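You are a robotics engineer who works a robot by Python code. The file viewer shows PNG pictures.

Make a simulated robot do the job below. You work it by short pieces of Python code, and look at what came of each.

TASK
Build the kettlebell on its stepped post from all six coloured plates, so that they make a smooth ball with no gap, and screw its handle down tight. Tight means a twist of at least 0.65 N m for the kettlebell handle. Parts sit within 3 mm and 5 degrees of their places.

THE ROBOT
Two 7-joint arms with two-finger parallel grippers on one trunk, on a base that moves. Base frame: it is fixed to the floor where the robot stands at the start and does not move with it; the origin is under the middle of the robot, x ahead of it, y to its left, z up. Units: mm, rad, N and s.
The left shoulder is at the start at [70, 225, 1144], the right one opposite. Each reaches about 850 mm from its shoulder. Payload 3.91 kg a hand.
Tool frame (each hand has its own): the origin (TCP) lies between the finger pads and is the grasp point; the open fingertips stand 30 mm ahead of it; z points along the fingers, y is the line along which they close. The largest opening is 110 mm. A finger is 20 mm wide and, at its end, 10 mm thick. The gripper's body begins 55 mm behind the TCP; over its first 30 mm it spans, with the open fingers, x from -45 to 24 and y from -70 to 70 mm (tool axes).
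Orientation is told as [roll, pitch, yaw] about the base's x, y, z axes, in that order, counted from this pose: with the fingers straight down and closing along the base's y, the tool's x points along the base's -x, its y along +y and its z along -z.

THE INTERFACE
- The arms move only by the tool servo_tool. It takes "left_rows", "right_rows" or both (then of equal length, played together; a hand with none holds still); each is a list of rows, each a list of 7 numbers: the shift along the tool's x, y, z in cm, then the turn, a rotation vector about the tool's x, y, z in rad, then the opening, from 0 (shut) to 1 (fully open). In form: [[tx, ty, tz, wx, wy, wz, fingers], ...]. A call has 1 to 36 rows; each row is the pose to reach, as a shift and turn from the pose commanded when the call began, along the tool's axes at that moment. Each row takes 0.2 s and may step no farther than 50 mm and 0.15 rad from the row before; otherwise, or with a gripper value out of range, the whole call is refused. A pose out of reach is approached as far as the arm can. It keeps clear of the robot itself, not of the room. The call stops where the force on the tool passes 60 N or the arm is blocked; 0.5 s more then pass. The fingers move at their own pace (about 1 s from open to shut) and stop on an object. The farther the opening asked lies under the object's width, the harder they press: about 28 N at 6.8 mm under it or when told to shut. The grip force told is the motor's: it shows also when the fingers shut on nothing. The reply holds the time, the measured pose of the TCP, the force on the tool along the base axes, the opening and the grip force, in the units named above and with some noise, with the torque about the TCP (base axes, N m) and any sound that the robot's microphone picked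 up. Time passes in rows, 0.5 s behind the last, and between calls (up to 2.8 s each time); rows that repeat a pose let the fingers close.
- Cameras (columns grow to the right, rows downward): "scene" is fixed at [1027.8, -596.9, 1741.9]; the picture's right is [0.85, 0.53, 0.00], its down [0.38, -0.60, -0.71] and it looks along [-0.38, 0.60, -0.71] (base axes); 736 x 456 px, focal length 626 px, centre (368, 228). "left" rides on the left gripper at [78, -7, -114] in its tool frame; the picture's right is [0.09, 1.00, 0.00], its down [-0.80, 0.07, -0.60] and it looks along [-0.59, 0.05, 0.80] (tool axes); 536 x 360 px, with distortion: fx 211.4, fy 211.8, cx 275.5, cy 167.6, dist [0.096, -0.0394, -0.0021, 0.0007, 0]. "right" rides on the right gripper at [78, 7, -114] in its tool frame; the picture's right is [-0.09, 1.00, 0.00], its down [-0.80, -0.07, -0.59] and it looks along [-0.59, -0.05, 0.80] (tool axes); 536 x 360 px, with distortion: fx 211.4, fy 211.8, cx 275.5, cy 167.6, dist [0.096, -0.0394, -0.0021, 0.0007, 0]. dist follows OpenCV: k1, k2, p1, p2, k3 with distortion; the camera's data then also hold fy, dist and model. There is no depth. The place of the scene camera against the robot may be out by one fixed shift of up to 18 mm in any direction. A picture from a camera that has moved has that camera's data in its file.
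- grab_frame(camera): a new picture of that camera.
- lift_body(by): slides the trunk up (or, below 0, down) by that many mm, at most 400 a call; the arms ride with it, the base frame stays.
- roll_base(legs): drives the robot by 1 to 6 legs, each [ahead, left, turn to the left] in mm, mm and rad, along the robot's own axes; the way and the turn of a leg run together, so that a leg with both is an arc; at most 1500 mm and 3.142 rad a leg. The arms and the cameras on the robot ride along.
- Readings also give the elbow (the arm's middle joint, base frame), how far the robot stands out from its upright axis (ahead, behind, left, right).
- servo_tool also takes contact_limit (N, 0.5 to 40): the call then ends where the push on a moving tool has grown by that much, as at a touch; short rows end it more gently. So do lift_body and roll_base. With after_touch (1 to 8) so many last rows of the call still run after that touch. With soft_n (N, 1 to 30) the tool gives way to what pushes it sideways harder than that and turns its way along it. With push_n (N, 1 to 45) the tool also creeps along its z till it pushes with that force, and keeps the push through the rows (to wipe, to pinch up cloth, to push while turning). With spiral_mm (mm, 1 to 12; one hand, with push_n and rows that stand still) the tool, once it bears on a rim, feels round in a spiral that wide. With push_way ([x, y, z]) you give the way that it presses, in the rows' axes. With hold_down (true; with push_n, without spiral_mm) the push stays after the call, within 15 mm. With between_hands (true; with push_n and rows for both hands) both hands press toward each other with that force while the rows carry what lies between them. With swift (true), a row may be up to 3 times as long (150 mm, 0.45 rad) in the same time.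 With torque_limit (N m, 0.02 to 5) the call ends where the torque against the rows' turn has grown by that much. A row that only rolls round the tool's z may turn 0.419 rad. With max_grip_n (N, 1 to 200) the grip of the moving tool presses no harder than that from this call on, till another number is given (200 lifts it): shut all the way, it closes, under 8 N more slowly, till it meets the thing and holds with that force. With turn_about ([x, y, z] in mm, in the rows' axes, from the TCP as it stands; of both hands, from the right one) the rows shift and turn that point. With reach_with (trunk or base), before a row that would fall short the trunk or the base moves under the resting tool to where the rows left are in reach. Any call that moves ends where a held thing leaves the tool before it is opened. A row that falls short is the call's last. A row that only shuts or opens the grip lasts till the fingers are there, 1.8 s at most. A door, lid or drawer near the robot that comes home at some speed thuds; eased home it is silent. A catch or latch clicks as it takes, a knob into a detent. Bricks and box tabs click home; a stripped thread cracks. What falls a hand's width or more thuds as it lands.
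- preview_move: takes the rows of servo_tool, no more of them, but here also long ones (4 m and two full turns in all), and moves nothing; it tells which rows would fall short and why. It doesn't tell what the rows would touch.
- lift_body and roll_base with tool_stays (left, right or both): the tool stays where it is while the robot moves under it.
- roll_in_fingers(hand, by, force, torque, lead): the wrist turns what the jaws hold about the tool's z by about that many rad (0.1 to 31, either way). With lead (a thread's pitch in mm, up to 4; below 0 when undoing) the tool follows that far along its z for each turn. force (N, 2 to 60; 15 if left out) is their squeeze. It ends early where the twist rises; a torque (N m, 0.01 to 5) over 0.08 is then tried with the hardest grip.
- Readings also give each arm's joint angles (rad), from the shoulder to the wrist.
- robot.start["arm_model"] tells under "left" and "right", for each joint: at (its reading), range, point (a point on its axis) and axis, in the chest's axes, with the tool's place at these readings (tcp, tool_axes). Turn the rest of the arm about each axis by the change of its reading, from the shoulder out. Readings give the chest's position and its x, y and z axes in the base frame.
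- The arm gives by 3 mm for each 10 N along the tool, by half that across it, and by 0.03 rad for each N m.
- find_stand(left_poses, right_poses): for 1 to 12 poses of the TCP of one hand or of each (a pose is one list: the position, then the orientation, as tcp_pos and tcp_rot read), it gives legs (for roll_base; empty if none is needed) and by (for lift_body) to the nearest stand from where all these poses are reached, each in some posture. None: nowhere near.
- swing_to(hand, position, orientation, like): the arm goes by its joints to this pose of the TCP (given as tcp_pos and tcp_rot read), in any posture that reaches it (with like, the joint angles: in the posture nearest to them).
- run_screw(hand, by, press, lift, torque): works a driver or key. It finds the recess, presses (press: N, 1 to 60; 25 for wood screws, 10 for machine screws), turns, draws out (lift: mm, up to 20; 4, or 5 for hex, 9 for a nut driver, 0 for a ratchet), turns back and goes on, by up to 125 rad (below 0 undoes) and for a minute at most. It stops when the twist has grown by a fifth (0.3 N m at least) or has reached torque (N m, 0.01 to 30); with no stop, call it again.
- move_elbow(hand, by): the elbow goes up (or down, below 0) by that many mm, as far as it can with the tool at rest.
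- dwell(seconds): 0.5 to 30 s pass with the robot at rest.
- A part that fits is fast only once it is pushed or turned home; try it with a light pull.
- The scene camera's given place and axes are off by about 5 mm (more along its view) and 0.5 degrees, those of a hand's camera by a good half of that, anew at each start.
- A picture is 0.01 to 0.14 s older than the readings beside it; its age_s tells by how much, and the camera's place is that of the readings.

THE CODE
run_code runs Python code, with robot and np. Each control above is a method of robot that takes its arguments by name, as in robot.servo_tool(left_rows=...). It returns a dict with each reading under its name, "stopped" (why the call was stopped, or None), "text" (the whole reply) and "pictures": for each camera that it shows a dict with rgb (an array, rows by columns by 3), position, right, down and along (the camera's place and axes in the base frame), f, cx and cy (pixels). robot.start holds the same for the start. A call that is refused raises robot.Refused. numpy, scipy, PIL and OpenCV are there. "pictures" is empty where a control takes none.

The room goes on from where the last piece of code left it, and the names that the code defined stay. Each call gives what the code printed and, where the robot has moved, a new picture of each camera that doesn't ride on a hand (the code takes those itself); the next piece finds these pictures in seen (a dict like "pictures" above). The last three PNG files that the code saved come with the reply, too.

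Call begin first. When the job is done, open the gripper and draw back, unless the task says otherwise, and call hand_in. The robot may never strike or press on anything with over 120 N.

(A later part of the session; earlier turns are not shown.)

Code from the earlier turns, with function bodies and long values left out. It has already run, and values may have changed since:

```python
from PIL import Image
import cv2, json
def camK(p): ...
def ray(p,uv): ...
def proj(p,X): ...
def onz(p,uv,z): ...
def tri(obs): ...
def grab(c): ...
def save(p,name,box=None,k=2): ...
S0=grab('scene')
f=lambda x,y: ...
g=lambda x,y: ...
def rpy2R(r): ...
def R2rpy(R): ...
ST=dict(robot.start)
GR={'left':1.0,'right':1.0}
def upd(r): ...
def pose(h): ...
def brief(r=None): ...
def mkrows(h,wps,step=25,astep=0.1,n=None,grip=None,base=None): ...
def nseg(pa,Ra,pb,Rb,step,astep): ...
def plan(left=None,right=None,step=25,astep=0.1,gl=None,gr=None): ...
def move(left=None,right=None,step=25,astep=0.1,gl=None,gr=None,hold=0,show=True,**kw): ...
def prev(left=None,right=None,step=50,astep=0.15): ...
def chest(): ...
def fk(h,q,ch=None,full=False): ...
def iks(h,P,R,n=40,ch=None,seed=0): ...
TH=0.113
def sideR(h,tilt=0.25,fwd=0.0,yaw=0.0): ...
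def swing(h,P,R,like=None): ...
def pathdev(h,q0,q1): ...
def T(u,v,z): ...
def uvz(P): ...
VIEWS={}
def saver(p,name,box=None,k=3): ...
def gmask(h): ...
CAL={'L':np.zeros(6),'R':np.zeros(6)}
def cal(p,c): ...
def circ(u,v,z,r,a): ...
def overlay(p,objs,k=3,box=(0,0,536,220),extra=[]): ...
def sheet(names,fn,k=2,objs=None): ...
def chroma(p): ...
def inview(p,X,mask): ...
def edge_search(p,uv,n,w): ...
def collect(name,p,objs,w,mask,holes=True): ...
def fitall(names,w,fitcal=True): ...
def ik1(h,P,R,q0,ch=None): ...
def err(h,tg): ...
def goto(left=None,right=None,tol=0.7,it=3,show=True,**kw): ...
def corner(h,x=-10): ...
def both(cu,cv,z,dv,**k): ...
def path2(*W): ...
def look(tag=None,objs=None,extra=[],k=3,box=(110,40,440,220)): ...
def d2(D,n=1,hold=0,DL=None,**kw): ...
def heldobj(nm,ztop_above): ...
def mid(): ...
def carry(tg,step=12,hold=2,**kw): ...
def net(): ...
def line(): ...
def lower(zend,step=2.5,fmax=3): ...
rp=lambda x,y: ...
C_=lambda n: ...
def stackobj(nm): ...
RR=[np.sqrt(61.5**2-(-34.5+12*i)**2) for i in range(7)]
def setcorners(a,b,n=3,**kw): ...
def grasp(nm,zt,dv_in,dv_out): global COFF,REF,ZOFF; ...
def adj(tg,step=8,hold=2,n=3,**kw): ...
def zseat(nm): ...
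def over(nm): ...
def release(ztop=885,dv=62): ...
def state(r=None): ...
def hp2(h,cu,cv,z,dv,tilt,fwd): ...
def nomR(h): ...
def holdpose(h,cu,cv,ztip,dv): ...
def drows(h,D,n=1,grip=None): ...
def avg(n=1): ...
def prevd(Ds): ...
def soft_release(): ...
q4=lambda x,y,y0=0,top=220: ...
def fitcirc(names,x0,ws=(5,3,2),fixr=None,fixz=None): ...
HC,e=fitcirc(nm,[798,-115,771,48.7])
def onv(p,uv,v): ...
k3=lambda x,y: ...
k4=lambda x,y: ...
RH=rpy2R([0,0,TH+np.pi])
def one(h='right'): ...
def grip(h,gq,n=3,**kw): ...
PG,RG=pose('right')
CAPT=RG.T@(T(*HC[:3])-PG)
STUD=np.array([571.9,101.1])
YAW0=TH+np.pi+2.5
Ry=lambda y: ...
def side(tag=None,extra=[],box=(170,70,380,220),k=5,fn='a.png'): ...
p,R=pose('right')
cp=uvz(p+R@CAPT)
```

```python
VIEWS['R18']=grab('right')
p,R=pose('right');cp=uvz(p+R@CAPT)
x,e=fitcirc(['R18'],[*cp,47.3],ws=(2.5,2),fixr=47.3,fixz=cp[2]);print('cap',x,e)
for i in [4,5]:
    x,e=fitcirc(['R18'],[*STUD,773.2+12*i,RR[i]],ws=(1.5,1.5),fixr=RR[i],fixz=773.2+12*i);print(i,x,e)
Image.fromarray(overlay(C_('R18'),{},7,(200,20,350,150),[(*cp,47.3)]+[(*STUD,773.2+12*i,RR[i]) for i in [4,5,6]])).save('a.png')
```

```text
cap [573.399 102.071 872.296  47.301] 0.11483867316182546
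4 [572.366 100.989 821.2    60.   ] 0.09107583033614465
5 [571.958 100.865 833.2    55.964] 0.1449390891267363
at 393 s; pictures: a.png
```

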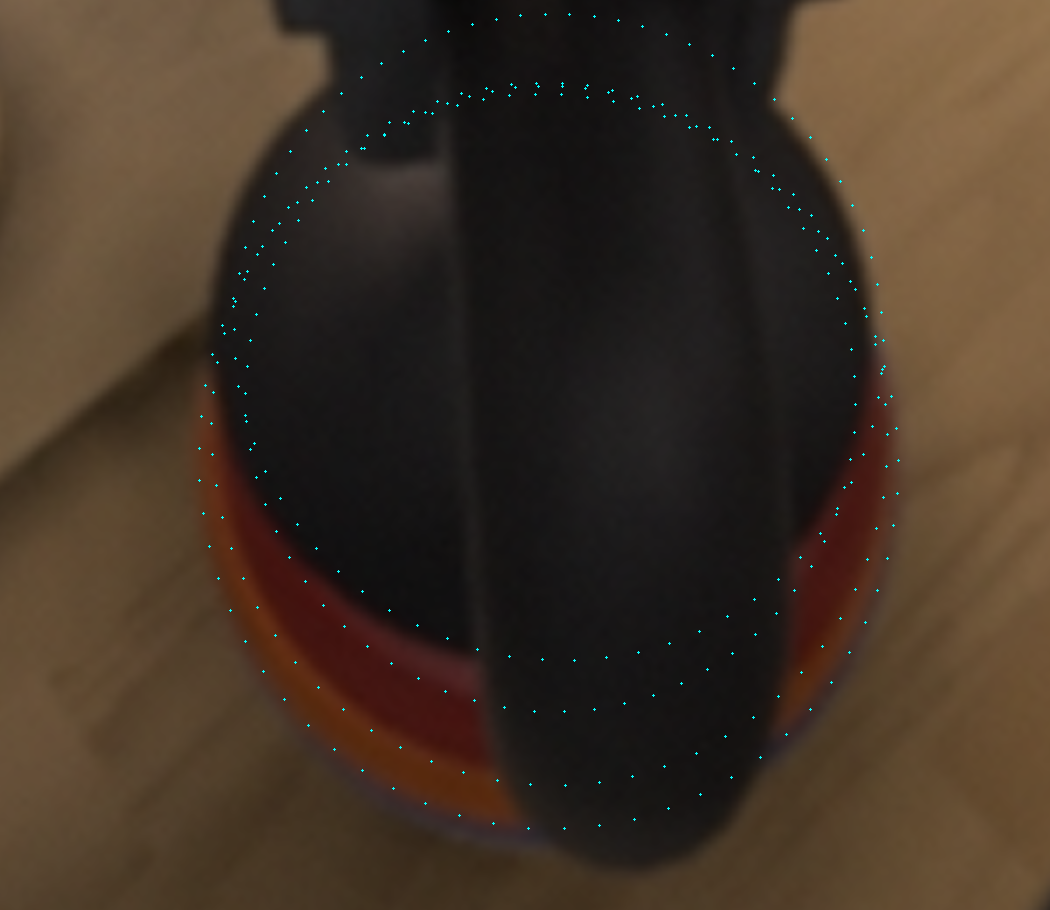

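```python
r=upd(robot.servo_tool(right_rows=drows('right',T(-1.3,-1.1,-7),4)+drows('right',T(-1.3,-1.1,-7),1)*2));one()
VIEWS['R19']=grab('right')
p,R=pose('right');cp=uvz(p+R@CAPT)
x,e=fitcirc(['R19'],[*cp,47.3],ws=(2.5,2),fixr=47.3,fixz=cp[2]);print('cap',x,e)
for i in [4,5]:
    x,e=fitcirc(['R19'],[*STUD,773.2+12*i,RR[i]],ws=(1.5,1.5),fixr=RR[i],fixz=773.2+12*i);print(i,x,e)
side(box=(190,100,360,220),k=6,fn='a.png')
r=upd(robot.servo_tool(right_rows=drows('right',T(0,0,-18),30),contact_limit=6));one()
side(box=(190,100,360,220),k=6,fn='b.png')
```

```text
p [570.   98.6 960.2] rpy [ 0.003 -0.003 -0.527] F [ -0.   -0.2 -11.9] T [ 0.01  0.04 -0.01] gap 23.9 27.9 j7 -2.154  ["right joints allow a turn about the tool's z of: [5.411, -1.222]"]
cap [570.046 100.275 864.695  47.3  ] 0.14916304411113723
4 [571.89  101.293 821.2    60.   ] 0.10553750819798915
5 [571.752 100.459 833.2    55.964] 0.09392729706116233
p [571.3  99.7 946.1] rpy [-0.003 -0.008 -0.527] F [  0.8   2.6 -11.2] T [-0.04  0.01 -0.01] gap 23.9 28.3 j7 -2.149 stopped in row 25 (right hand): the force on the tool changed by as much as was asked; the commanded pose now lies on the row's line, as far along as the tool got ["right joints allow a turn about the tool's z of: [5.236, -1.222]"]
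at 400 s; pictures: scene, a.png, b.png
```

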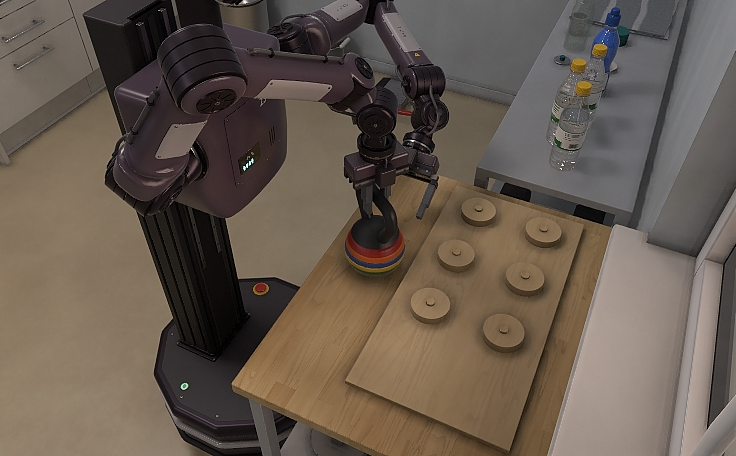

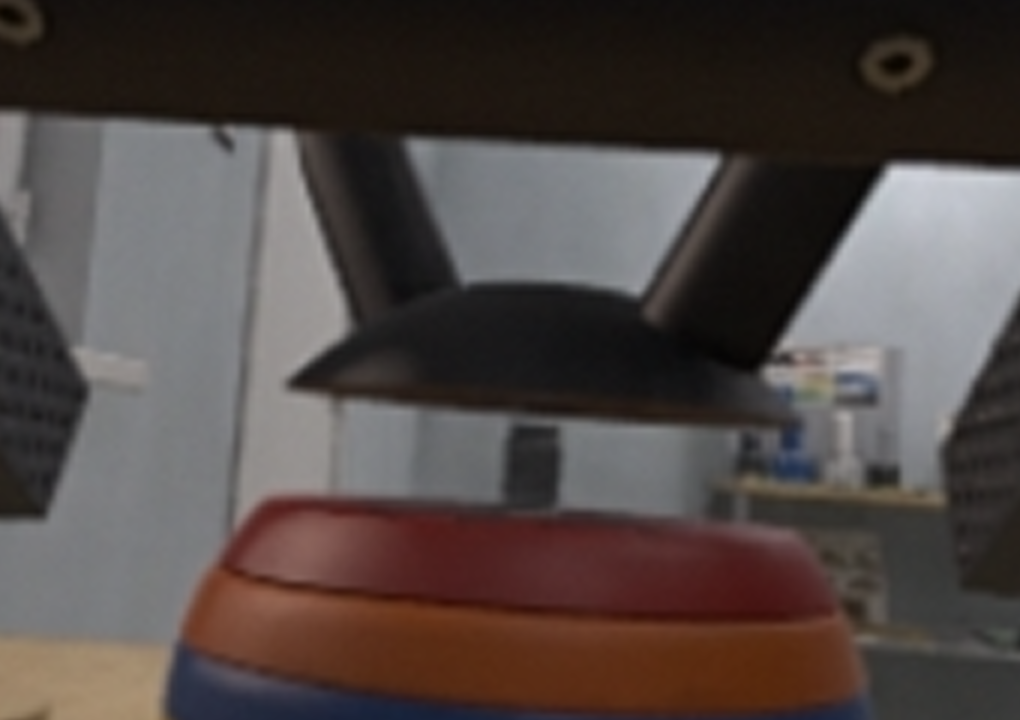

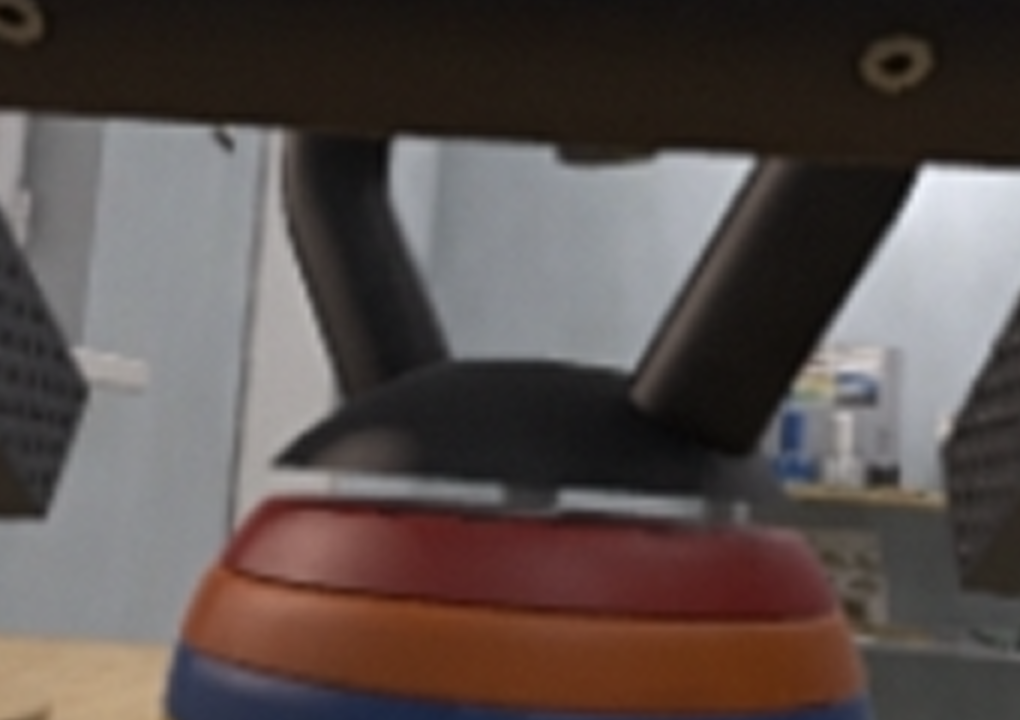

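```python
def turn(a,rate=0.12,hold=1,**kw):
    n=int(np.ceil(abs(a)/rate));rows=[[0,0,0,0,0,a*(j+1)/n,GR['right']] for j in range(n)]
    r=upd(robot.servo_tool(right_rows=rows+[rows[-1]]*hold,**kw));one();return r
r=upd(robot.servo_tool(right_rows=drows('right',T(0.4,1.0,0),2)*1+drows('right',T(0.4,1.0,0),1)*6,push_n=2));one()
for i in range(2):
    r=turn(1.0,push_n=2,torque_limit=0.35)
    if r['stopped']: break
side(box=(190,100,360,220),k=6,fn='b.png')
```

```text
p [571.3  99.8 946.1] rpy [-0.003 -0.008 -0.527] F [ 0.7 -0.8 -7.7] T [ 0.05 -0.01  0.04] gap 23.9 28.3 j7 -2.149  ["right joints allow a turn about the tool's z of: [5.236, -1.222]"]
p [571.4  99.8 945.9] rpy [ 0.005 -0.005 -1.528] F [ 0.7 -0.6 -9.1] T [-0.02 -0.03  0.1 ] gap 23.9 28.5 j7 -1.239  ["right joints allow a turn about the tool's z of: [4.363, -2.269]"]
p [571.4  99.8 945.7] rpy [ 0.008  0.002 -2.525] F [ 1.9 -0.1 -8.3] T [-0.05  0.16  0.1 ] gap 24.0 28.1 j7 -0.312  ["right joints allow a turn about the tool's z of: [3.316, -3.142]"]
at 406 s; pictures: scene, b.png
```

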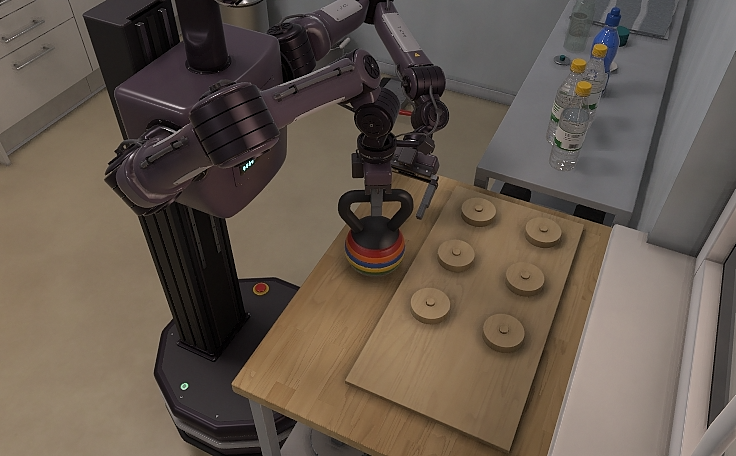

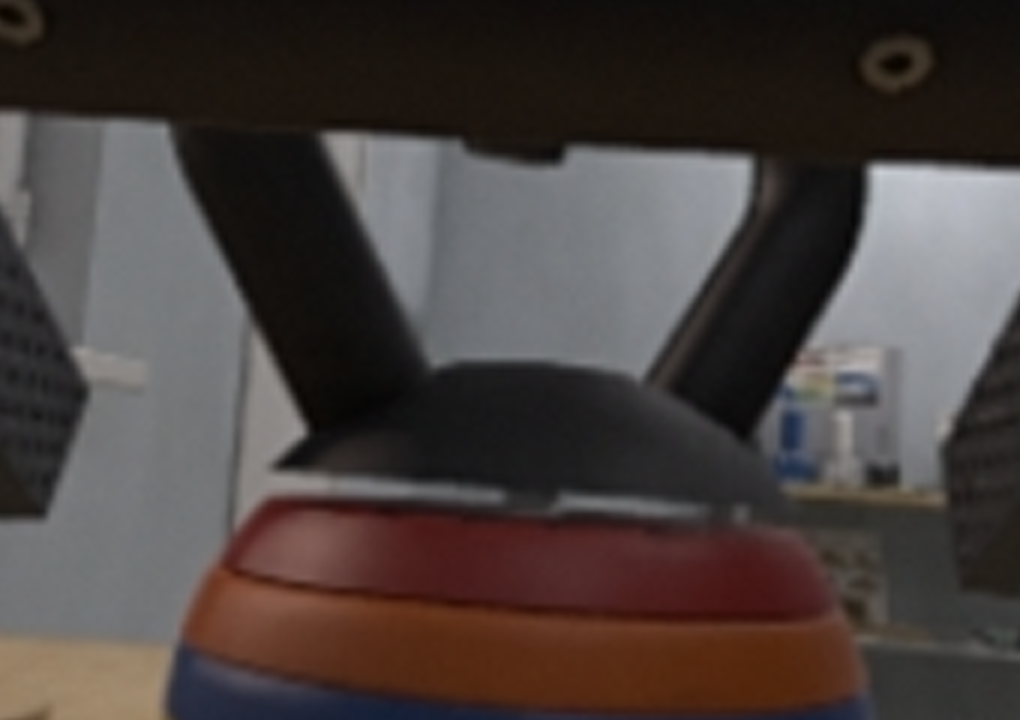

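```python
for i in range(2):
    r=turn(1.45,push_n=3,torque_limit=0.35)
    if r['stopped']: break
print(ST['right_joint angles'],uvz(ST['right_elbow']))
side(box=(190,100,360,220),k=6,fn='b.png')
```

```text
p [571.3 100.3 945.4] rpy [-0.001  0.008  2.305] F [ 1.3 -0.4 -8.6] T [ 0.04 -0.06  0.15] gap 23.8 27.8 j7 1.075  ["right joints allow a turn about the tool's z of: [1.92, -4.712]"]
p [571.2 100.3 945.1] rpy [-0.011  0.     0.856] F [-1.7 -1.9 -9.4] T [-0.05  0.1   0.1 ] gap 23.8 28.0 j7 2.508  ["right joints allow a turn about the tool's z of: [0.349, -6.109]"]
[2.077, 0.175, -1.62, 1.841, -1.478, 0.482, 2.508] [ 530.469 -189.021 1217.8  ]
at 412 s; pictures: scene, b.png
```

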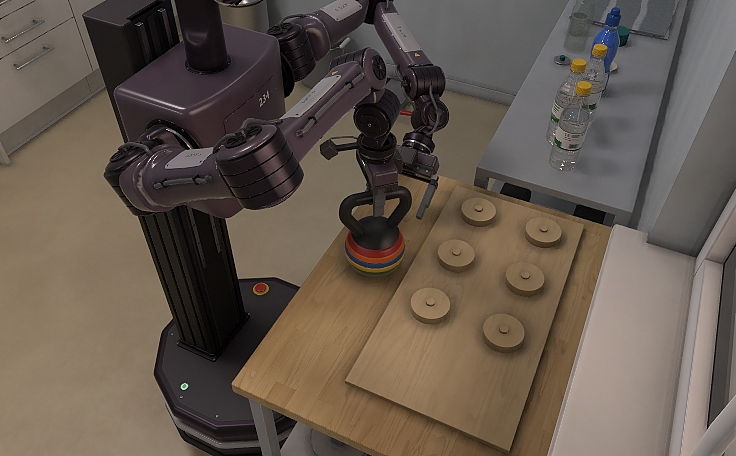

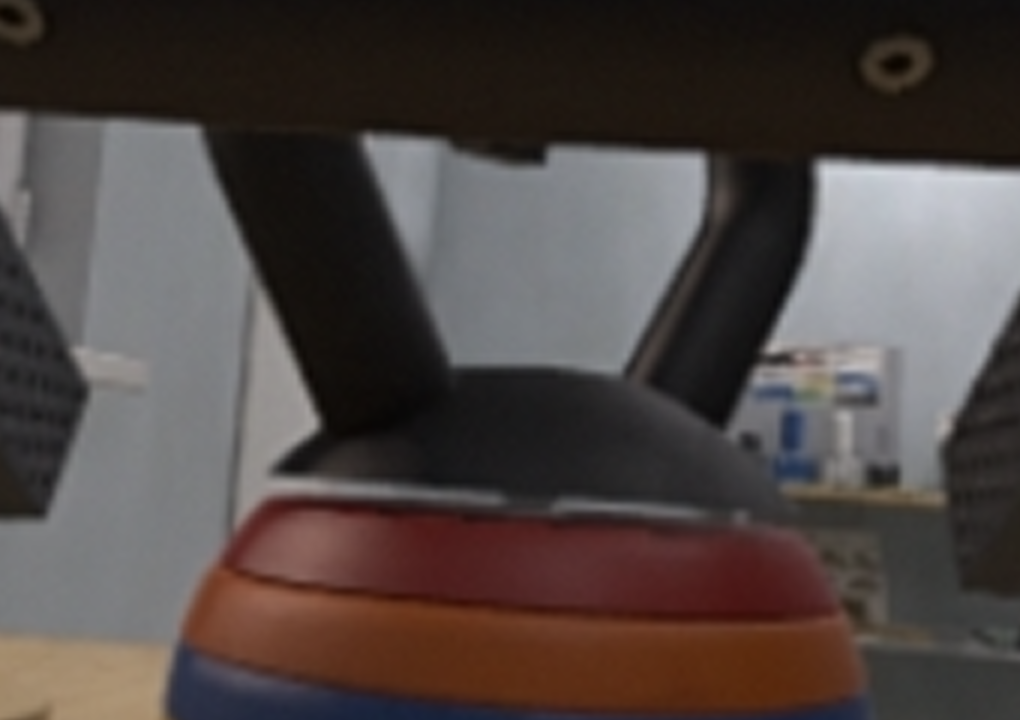

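```python
AX=np.array([571.5,100.4])
def regrip(back=np.pi,z=None):
    p,R=pose('right');y=R2rpy(R)[2];z=p[2] if z is None else z
    grip('right',0.55,2)
    r=move(right=[(T(*AX,z+58),Ry(y))],step=15,show=False)
    if r['stopped']: one();return False
    r=move(right=[(T(*AX,z+58),Ry(y+back/2)),(T(*AX,z+58),Ry(y+back))],astep=0.14,hold=1,show=False)
    if r['stopped'] or np.linalg.norm(err('right',(T(*AX,z+58),Ry(y+back)))[1])>0.05: one();return False
    r=move(right=(T(*AX,z),Ry(y+back)),step=8,contact_limit=6,show=False)
    if r['stopped']: one();return False
    r=goto(right=(T(*AX,z),Ry(y+back)),tol=1,it=2,show=False)
    grip('right',0.27,1);grip('right',0,3);one()
    return True
done=False
for c_ in range(2):
    if not regrip(): break
    for i in range(2):
        r=turn(np.pi/2 if c_ else 1.3,push_n=3,torque_limit=0.3)
        if r['stopped']: done=True;break
    if done: break
side(box=(190,100,360,220),k=6,fn='b.png')
```

```text
p [571.4 101.5 945.5] rpy [ 0.004 -0.001 -2.284] F [-0.8  0.8  0.8] T [0.03 0.02 0.01] gap 24.0 28.2 j7 -0.384  ["right joints allow a turn about the tool's z of: [3.665, -2.967]"]
p [572.   99.8 944.4] rpy [ 0.001 -0.002  2.691] F [-1.4 -2.1  1.9] T [0.05 0.02 0.09] gap 24.0 27.8 j7 0.791  ["right joints allow a turn about the tool's z of: [2.269, -4.363]"]
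p [571.   99.3 945. ] rpy [ 0.002 -0.001  1.395] F [-3.4 -3.1  2.1] T [ 0.02 -0.05  0.1 ] gap 24.0 28.2 j7 2.007  ["right joints allow a turn about the tool's z of: [1.047, -5.585]"]
p [570.8 100.9 946. ] rpy [-0.003  0.009 -1.743] F [-2.4  1.4  2. ] T [ 0.01 -0.   -0.03] gap 23.9 28.1 j7 -0.925  ["right joints allow a turn about the tool's z of: [4.189, -2.443]"]
p [571.  100.7 945.5] rpy [-0.005  0.002  2.967] F [-1.9  1.6  4.7] T [-0.03  0.01  0.1 ] gap 23.9 27.9 j7 0.501  ["right joints allow a turn about the tool's z of: [2.618, -4.014]"]
p [571.9 100.7 945.2] rpy [-0.003 -0.006  1.393] F [-3.9  1.   3.9] T [-0.01 -0.07  0.07] gap 23.9 28.2 j7 1.991  ["right joints allow a turn about the tool's z of: [1.047, -5.585]"]
at 453 s; pictures: scene, b.png
```

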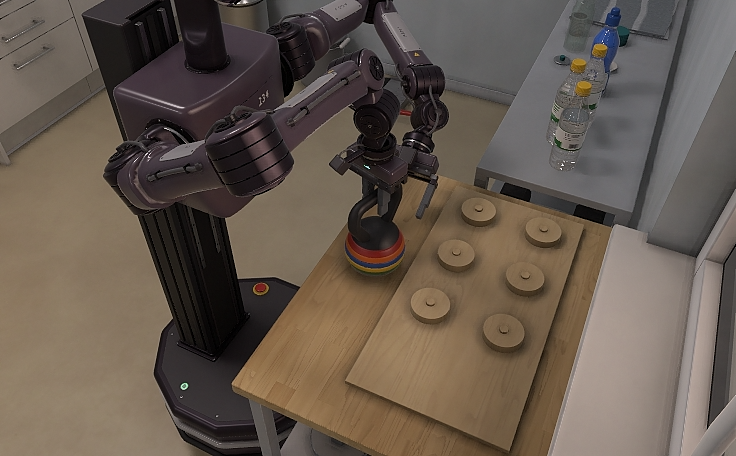

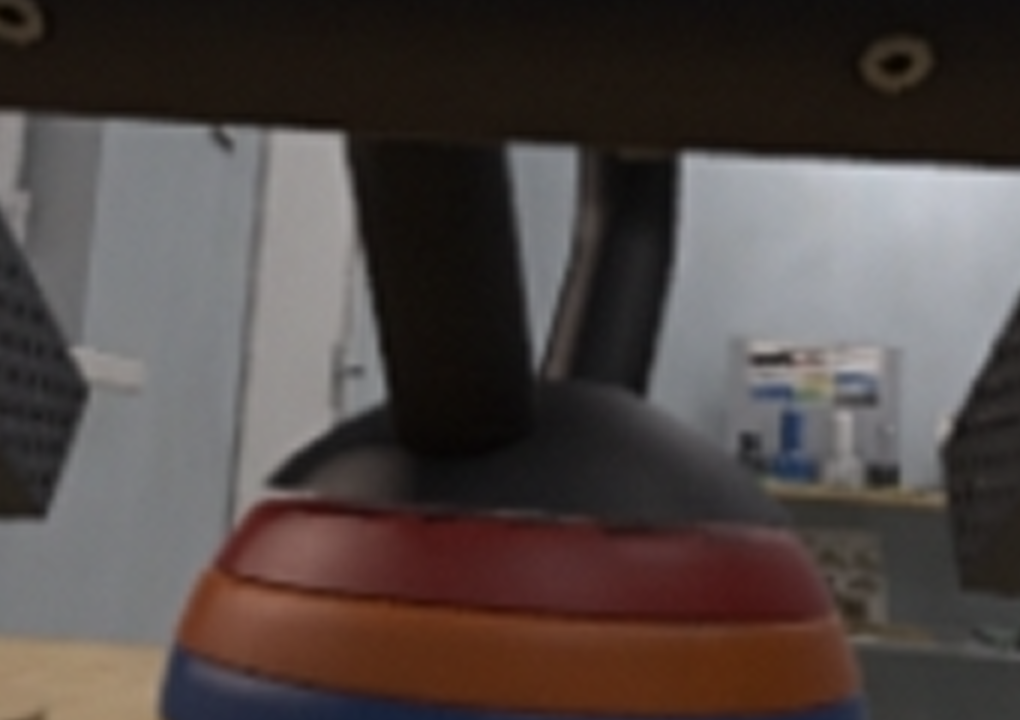

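```python
AX=np.array([571.0,100.5])
done=False
for c_ in range(4):
    if not regrip(z=942.5-0.6*c_): break
    for i in range(2):
        r=turn(np.pi/2,rate=0.08,push_n=3,torque_limit=0.25)
        if r['stopped']: done=True;break
    if done: break
side(box=(190,100,360,220),k=6,fn='b.png')
```

```text
p [570.4  98.6 942.1] rpy [-0.008 -0.003 -1.75 ] F [ 3.  -0.5  0.4] T [ 0.05 -0.04 -0.03] gap 24.1 27.9 j7 -0.916  ["right joints allow a turn about the tool's z of: [4.189, -2.443]"]
p [569.8 100.3 940.8] rpy [-0.005 -0.002  2.969] F [-0.6  6.   2.8] T [-0.06 -0.02  0.07] gap 24.1 27.8 j7 0.513  ["right joints allow a turn about the tool's z of: [2.618, -4.014]"]
p [571.2 102.  940.4] rpy [ 0.003 -0.001  1.399] F [7.  9.5 1.6] T [-0.12 -0.18  0.11] gap 24.1 28.4 j7 1.995  ["right joints allow a turn about the tool's z of: [0.873, -5.585]"]
p [571.4 101.8 941.8] rpy [ 0.003  0.006 -1.736] F [-0.5 -1.4  0. ] T [-0.02  0.    0.02] gap 23.9 27.5 j7 -0.92  ["right joints allow a turn about the tool's z of: [4.189, -2.443]"]
p [571.2 102.3 941.3] rpy [-0.002  0.002  2.972] F [-0.5 -2.4  4.6] T [0.04 0.02 0.09] gap 23.9 28.1 j7 0.508  ["right joints allow a turn about the tool's z of: [2.618, -4.014]"]
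p [570.7 101.8 939.7] rpy [-0.003 -0.002  1.405] F [-2.  -2.8  1.6] T [0.02 0.02 0.12] gap 23.9 27.7 j7 1.986  ["right joints allow a turn about the tool's z of: [1.047, -5.585]"]
p [571.6 100.2 942.5] rpy [ 0.007  0.006 -1.733] F [-2.   1.   1.4] T [-0.02  0.02 -0.04] gap 23.8 28.4 j7 -0.93  ["right joints allow a turn about the tool's z of: [4.189, -2.443]"]
p [570.7 100.3 941.4] rpy [-0.005  0.004  2.982] F [-4.1  3.1  0.8] T [0.04 0.01 0.09] gap 23.8 28.0 j7 0.497  ["right joints allow a turn about the tool's z of: [2.618, -4.014]"]
p [571.2 100.4 941.3] rpy [-0.005  0.001  2.462] F [-2.2  1.2  0.1] T [-0.01 -0.02 -0.28] gap 24.0 27.7 j7 0.979 stopped in row 8 (right hand): the torque grew by the amount asked; the commanded pose is now the measured one ["right joints allow a turn about the tool's z of: [2.094, -4.538]"]
at 521 s; pictures: scene, b.png
```

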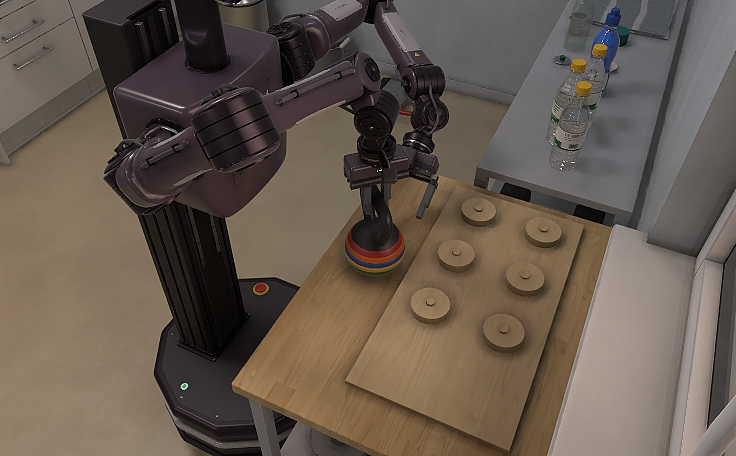

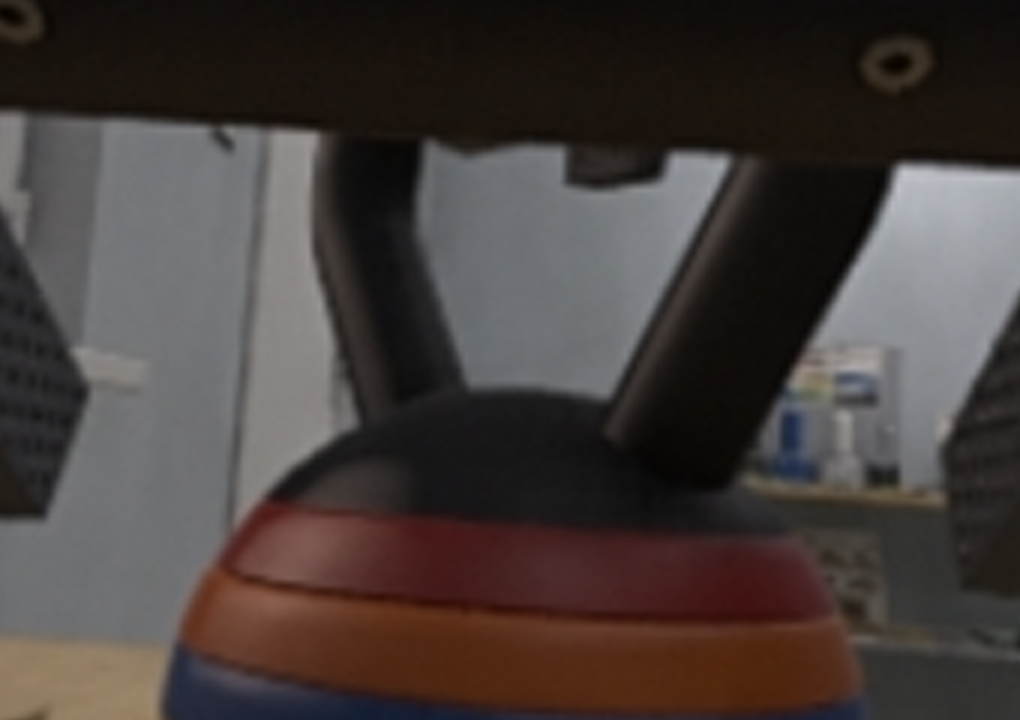

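```python
VIEWS['R20']=grab('right')
LOG=[]
for i in range(16):
    r=upd(robot.servo_tool(right_rows=[[0,0,0,0,0,0.02,0]]*3))
    y=R2rpy(pose('right')[1])[2];tz=r['right_wrist_torque'][2];LOG.append((y,tz))
    print(round(y,3),tz,r['right_finger_gap'],r['right_gripper_force'],r['right_force'],r['stopped'],[l for l in r['text'].split('\n') if not any(l.startswith(x) for x in ['time','left','right','trunk travel','robot x','stands out','chest ','stopped'])])
    if tz>0.88 or r['stopped'] or r['right_finger_gap']>27: break
VIEWS['R21']=grab('right')
Image.fromarray(np.hstack([overlay(C_(n),{},3,(130,20,410,220)) for n in ['R20','R21']])).save('a.png')
side(box=(190,100,360,220),k=6,fn='b.png')
```

```text
2.462 0.26 24.2 28.1 [0.1, 2.8, 2.0] None []
2.453 0.55 24.0 28.4 [2.2, 2.4, 2.2] None []
2.438 0.59 24.0 27.8 [1.0, 3.2, -0.5] None []
2.414 0.65 24.0 28.1 [2.6, 2.0, 0.1] None []
2.397 0.6 24.0 28.0 [2.3, 2.2, 0.3] None []
2.38 0.7 24.0 28.0 [1.2, 2.3, 0.2] None []
2.359 0.73 24.0 27.8 [1.4, 3.4, -0.6] None []
2.339 0.74 24.0 27.5 [3.2, 0.6, -0.2] None []
2.321 0.79 24.1 27.8 [3.3, 0.5, 1.2] None []
2.303 0.85 24.3 27.7 [-1.1, 1.1, 2.5] None []
2.286 0.88 24.8 28.0 [1.5, 2.5, 0.5] None []
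2.259 0.83 25.6 28.0 [1.3, 2.1, 1.7] None []
2.24 0.84 25.3 28.3 [1.2, 3.1, -0.6] None []
2.223 0.87 26.0 28.2 [1.9, 3.1, -0.4] None []
2.204 0.82 26.2 28.3 [0.4, 1.9, -0.2] None []
2.185 0.8 26.2 28.5 [-0.8, 1.0, -1.1] None []
at 532 s; pictures: scene, a.png, b.png
```

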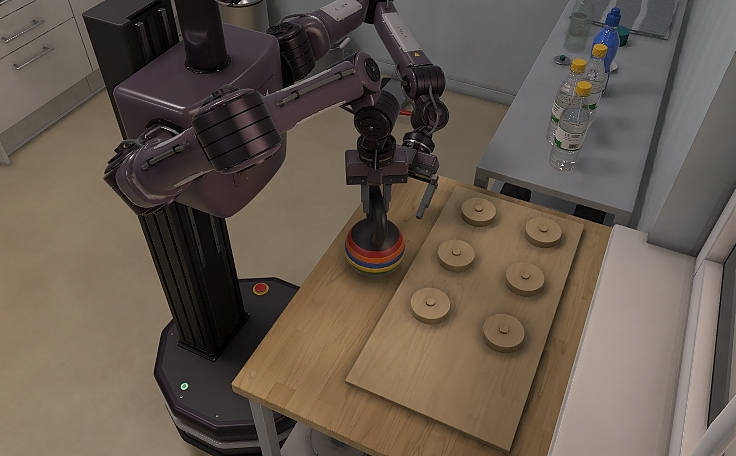

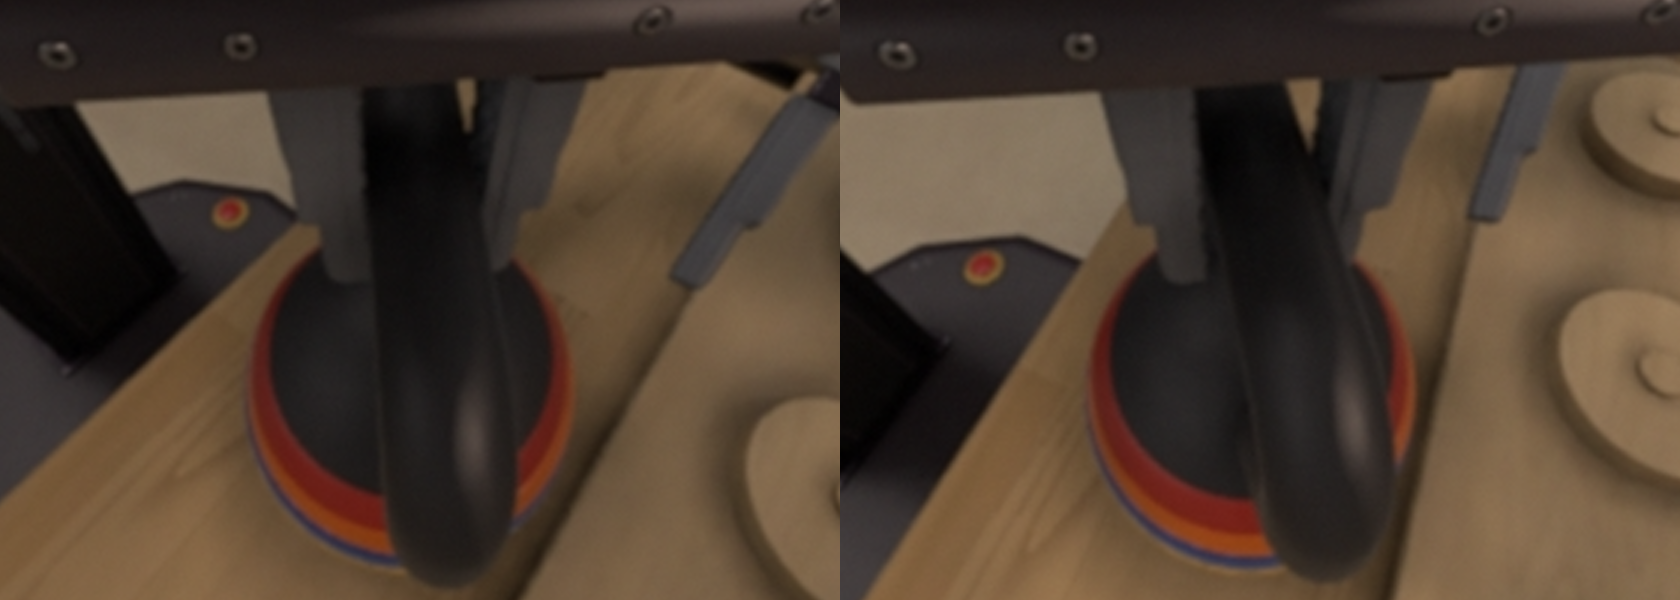

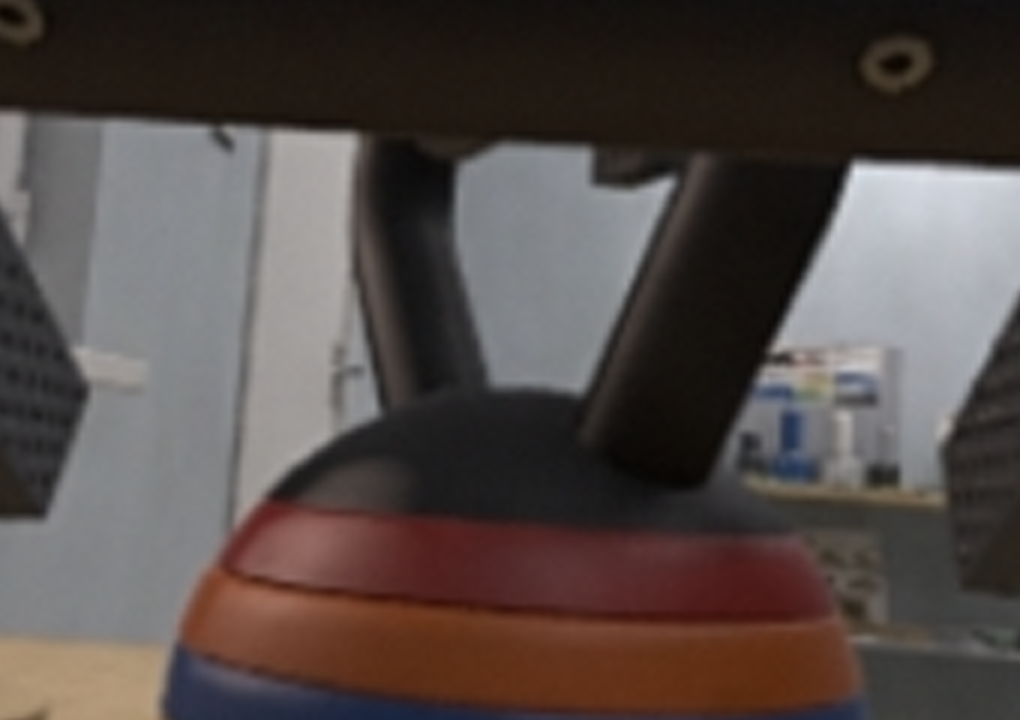

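```python
r=grip('right',0.55,3);one()
r=goto(right=(T(571.2,101.0,941.5),Ry(R2rpy(pose('right')[1])[2])),tol=0.8,it=2,show=False);one()
r=turn(0.55,rate=0.08,torque_limit=0.25)
for i in range(22):
    tz=ST['right_wrist_torque'][2]
    a=0.03 if tz<0.3 else 0.018
    r=upd(robot.servo_tool(right_rows=[[0,0,0,0,0,a,GR['right']]]*3))
    y=R2rpy(pose('right')[1])[2];tz=r['right_wrist_torque'][2]
    print(round(y,3),tz,r['right_finger_gap'],r['right_gripper_force'],r['right_force'],r['stopped'],[l for l in r['text'].split('\n') if not any(l.startswith(x) for x in ['time','left','right','trunk travel','robot x','stands out','chest ','stopped'])])
    if tz>0.96 or r['stopped'] or np.hypot(*r['right_force'][:2])>14: break
VIEWS['R22']=grab('right')
Image.fromarray(overlay(C_('R22'),{},3,(130,20,410,220))).save('a.png')
side(box=(190,100,360,220),k=6,fn='b.png')
```

```text
p [572.1  99.5 942. ] rpy [-0.003 -0.002  2.156] F [ 0.4 -0.2 -0.7] T [-0.02  0.03 -0.02] gap 60.0 0.1 j7 1.279  ["right joints allow a turn about the tool's z of: [1.745, -4.887]"]
p [571.6 101.2 941.2] rpy [-0.004 -0.002  2.158] F [ 1.3 -0.3  0.4] T [ 0.03 -0.02 -0.02] gap 60.0 0.0 j7 1.283  ["right joints allow a turn about the tool's z of: [1.745, -4.887]"]
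p [570.2 103.  942.4] rpy [-0.003  0.002  1.601] F [-0.1 -0.6  0.3] T [-0.01 -0.02 -0.01] gap 60.0 0.0 j7 1.831  ["right joints allow a turn about the tool's z of: [1.222, -5.411]"]
1.573 0.01 60.0 0.1 [-0.3, -0.9, -0.5] None []
1.545 -0.06 60.0 0.0 [-0.8, 0.2, -0.1] None []
1.515 0.01 60.0 0.1 [-0.5, 0.6, -0.1] None []
1.49 -0.04 60.0 0.1 [0.2, -0.4, 0.8] None []
1.459 -0.01 60.1 0.2 [0.1, -0.1, -0.4] None []
1.431 0.18 61.1 3.2 [-2.2, -0.4, 0.9] None []
1.414 0.62 61.9 4.0 [0.2, -2.3, 1.6] None []
1.406 0.83 61.8 4.7 [-0.4, -2.2, 2.5] None []
1.386 0.84 62.2 5.1 [-0.6, 1.0, 1.3] None []
1.368 0.87 62.3 5.6 [0.2, -0.3, 2.3] None []
1.352 0.93 62.3 5.7 [-0.2, -0.1, 2.5] None []
1.337 0.91 62.2 5.6 [1.1, 1.2, 1.4] None []
1.317 0.97 62.3 6.0 [2.4, 2.2, -1.1] None []
at 546 s; pictures: scene, a.png, b.png
```

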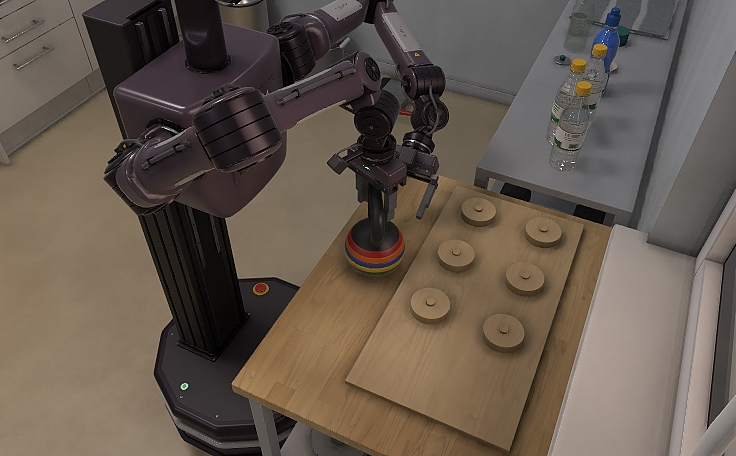

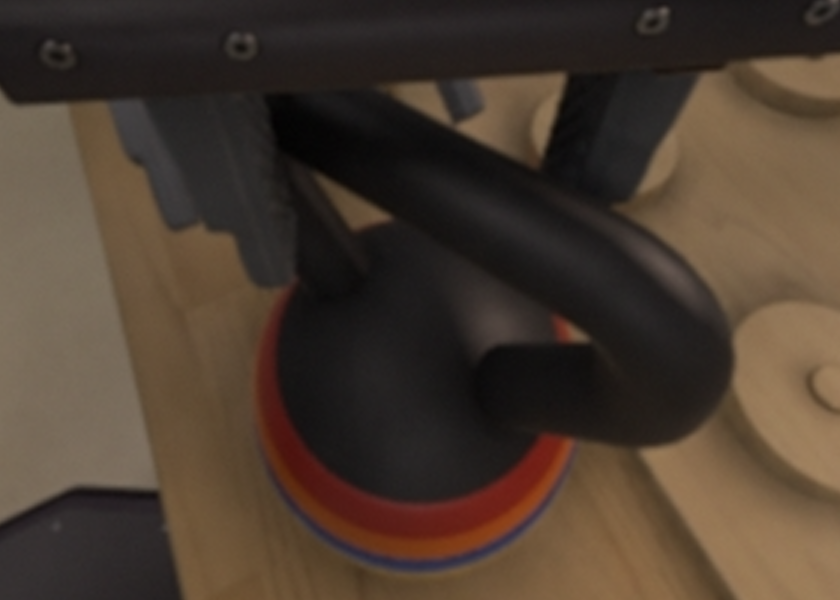

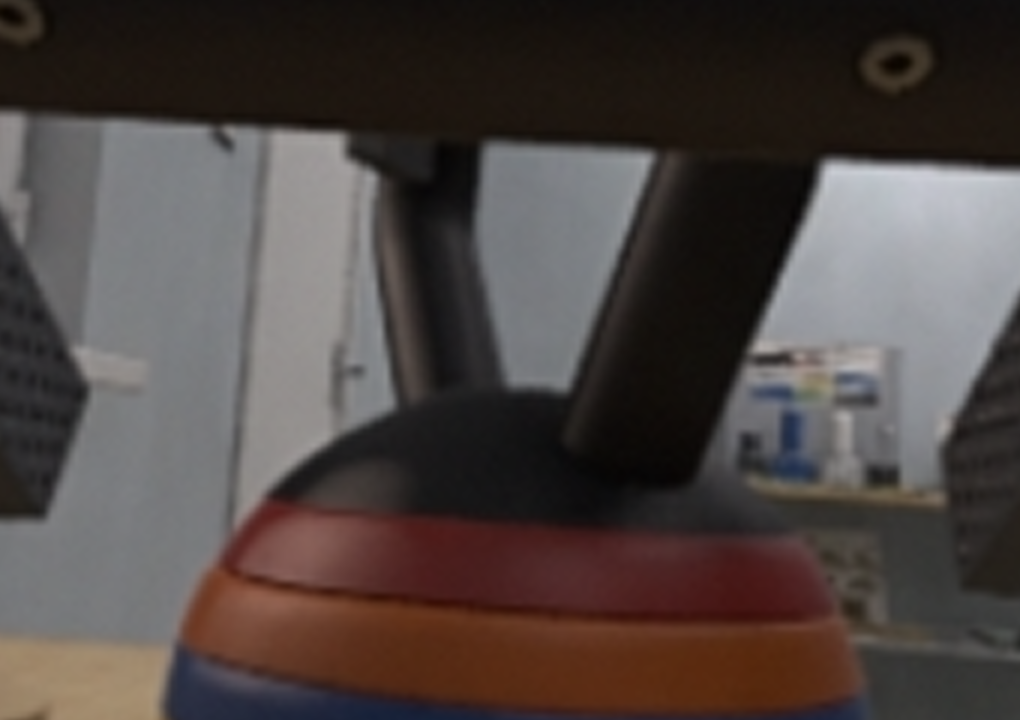

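```python
r=turn(-0.6,rate=0.08)
y=R2rpy(pose('right')[1])[2]
r=move(right=(T(*AX,1030),Ry(y)),step=12,show=False);one()
r=move(left=(T(572,250,880),sideR('left',0.95)),right=(T(600,-120,1030),sideR('right',0.3)),gr=1.0,hold=3,show=False)
side('23',box=(190,80,360,220),k=6,fn='a.png')
r=move(left=[(T(572,290,950),sideR('left',0.6)),(T(560,330,1030),sideR('left',0.3))],hold=2)
S1=grab('scene')
Image.fromarray(np.hstack([cv2.resize(s_['rgb'][0:456,320:700],None,fx=2,fy=2,interpolation=cv2.INTER_CUBIC) for s_ in [S0,S1]])).save('b.png')
```

```text
p [570.7 103.  941.2] rpy [0.002 0.001 1.409] F [0.8 0.  0.6] T [ 0.01 -0.03  0.  ] gap 60.2 0.0 j7 2.035 stopped in row 3 (right hand): the held thing left the tool; the commanded pose is now the measured one ["right joints allow a turn about the tool's z of: [1.047, -5.585]"]
p [ 569.7  101.5 1030.8] rpy [0.002 0.001 1.409] F [ 0.9  0.6 -0.8] T [-0.02  0.03  0.  ] gap 60.2 0.0 j7 1.939  ["right joints allow a turn about the tool's z of: [1.047, -5.411]"]
t 554.7 stopped None
  left [520.2, 390.8, 1029.3] [-0.004, -0.307, -1.461] F [-0.4, -0.6, -0.7] T [-0.01, 0.03, 0.0] gap 109.9 0.1
  right [609.3, -52.8, 1031.6] [0.001, -0.305, 1.677] F [0.3, 0.1, 0.1] T [-0.02, 0.02, -0.03] gap 109.9 0.0
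at 555 s; pictures: scene, a.png, b.png
```

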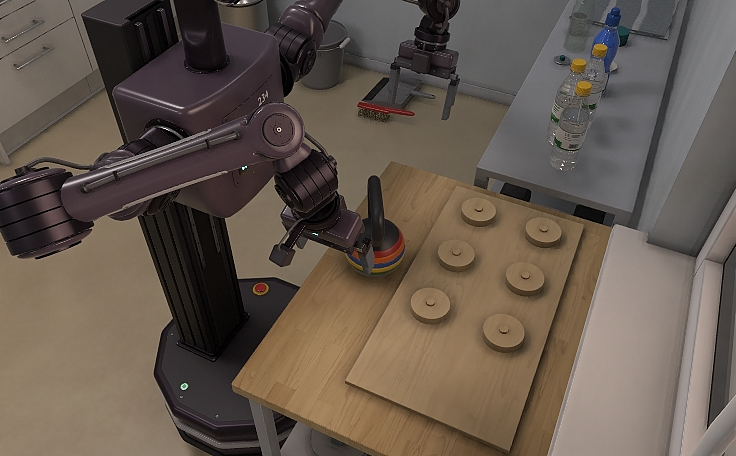

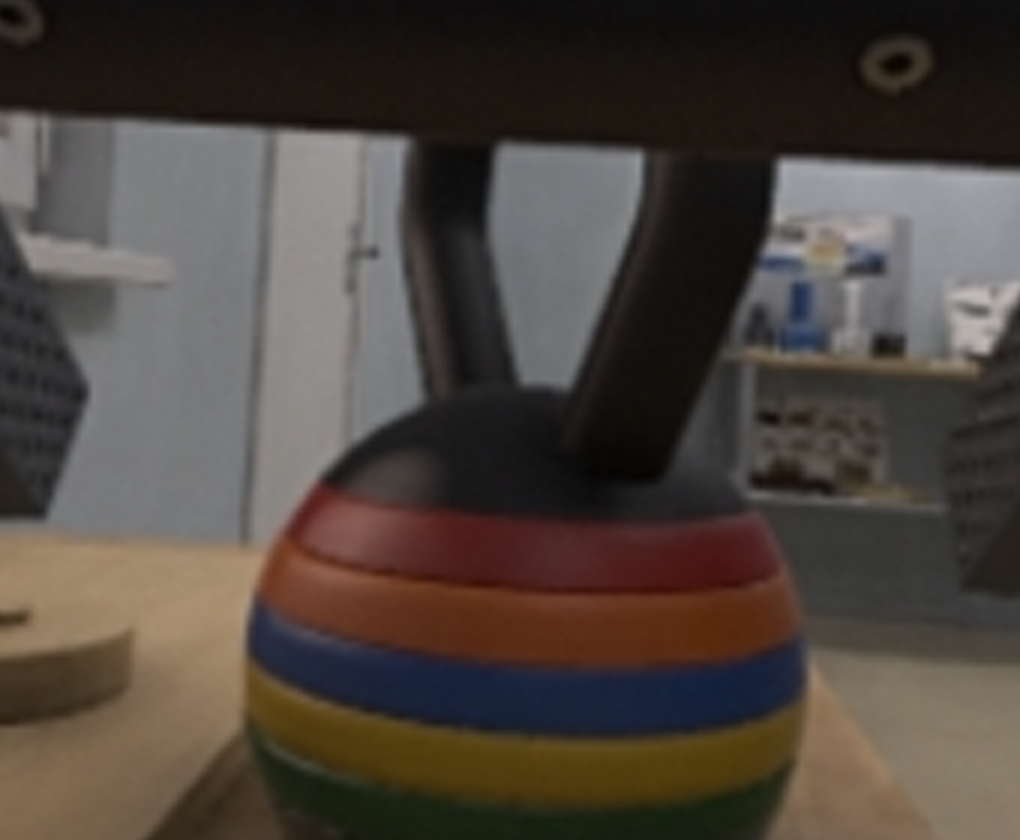

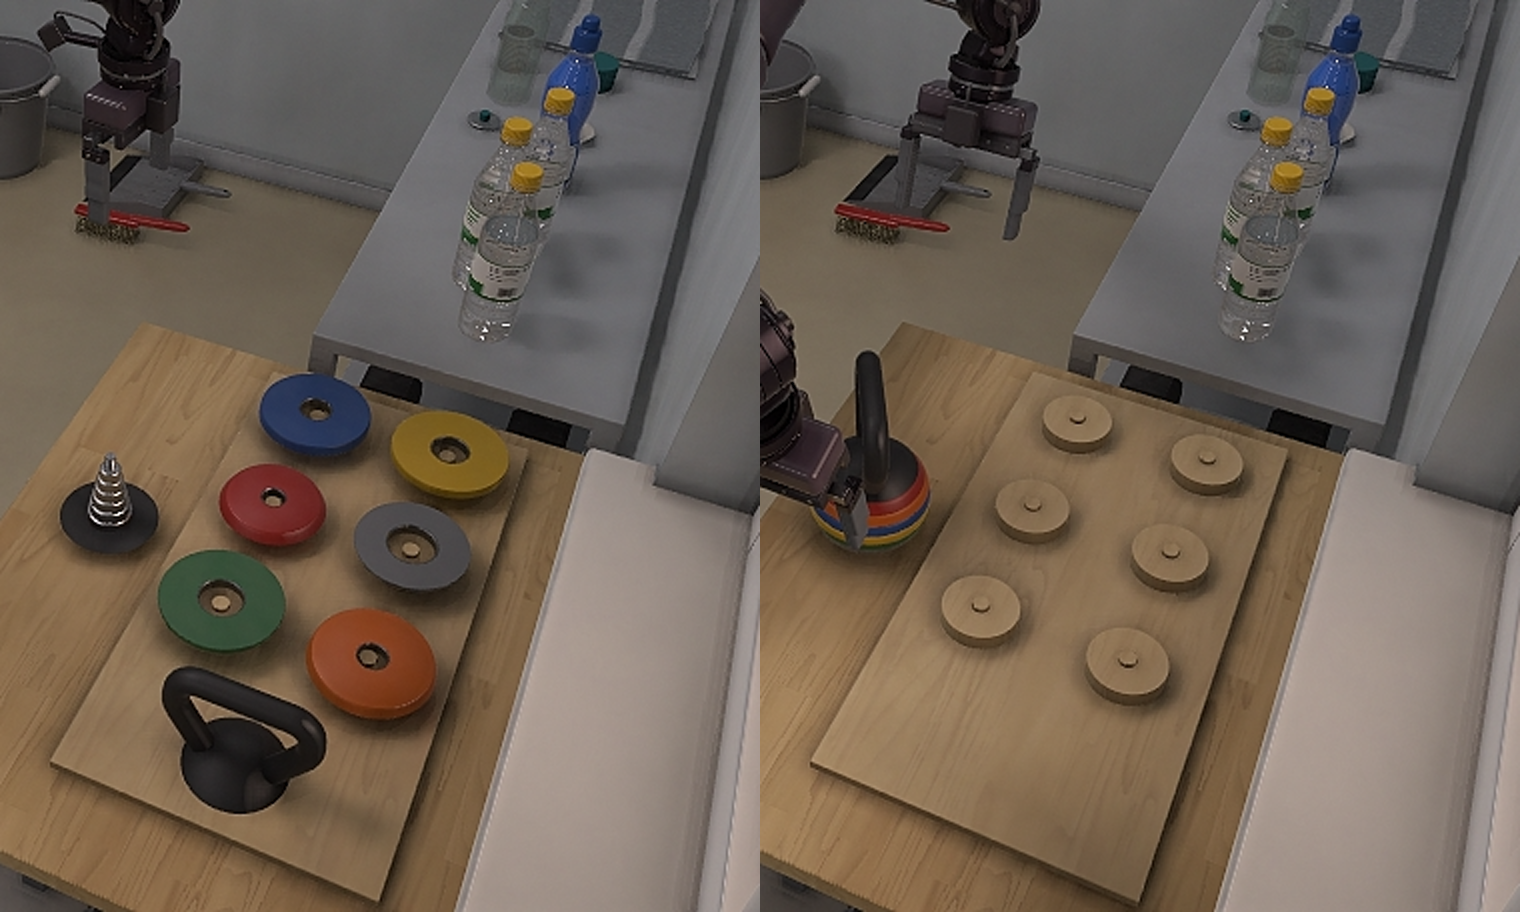

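Request:
hand_in()

```text
Handed in.
```

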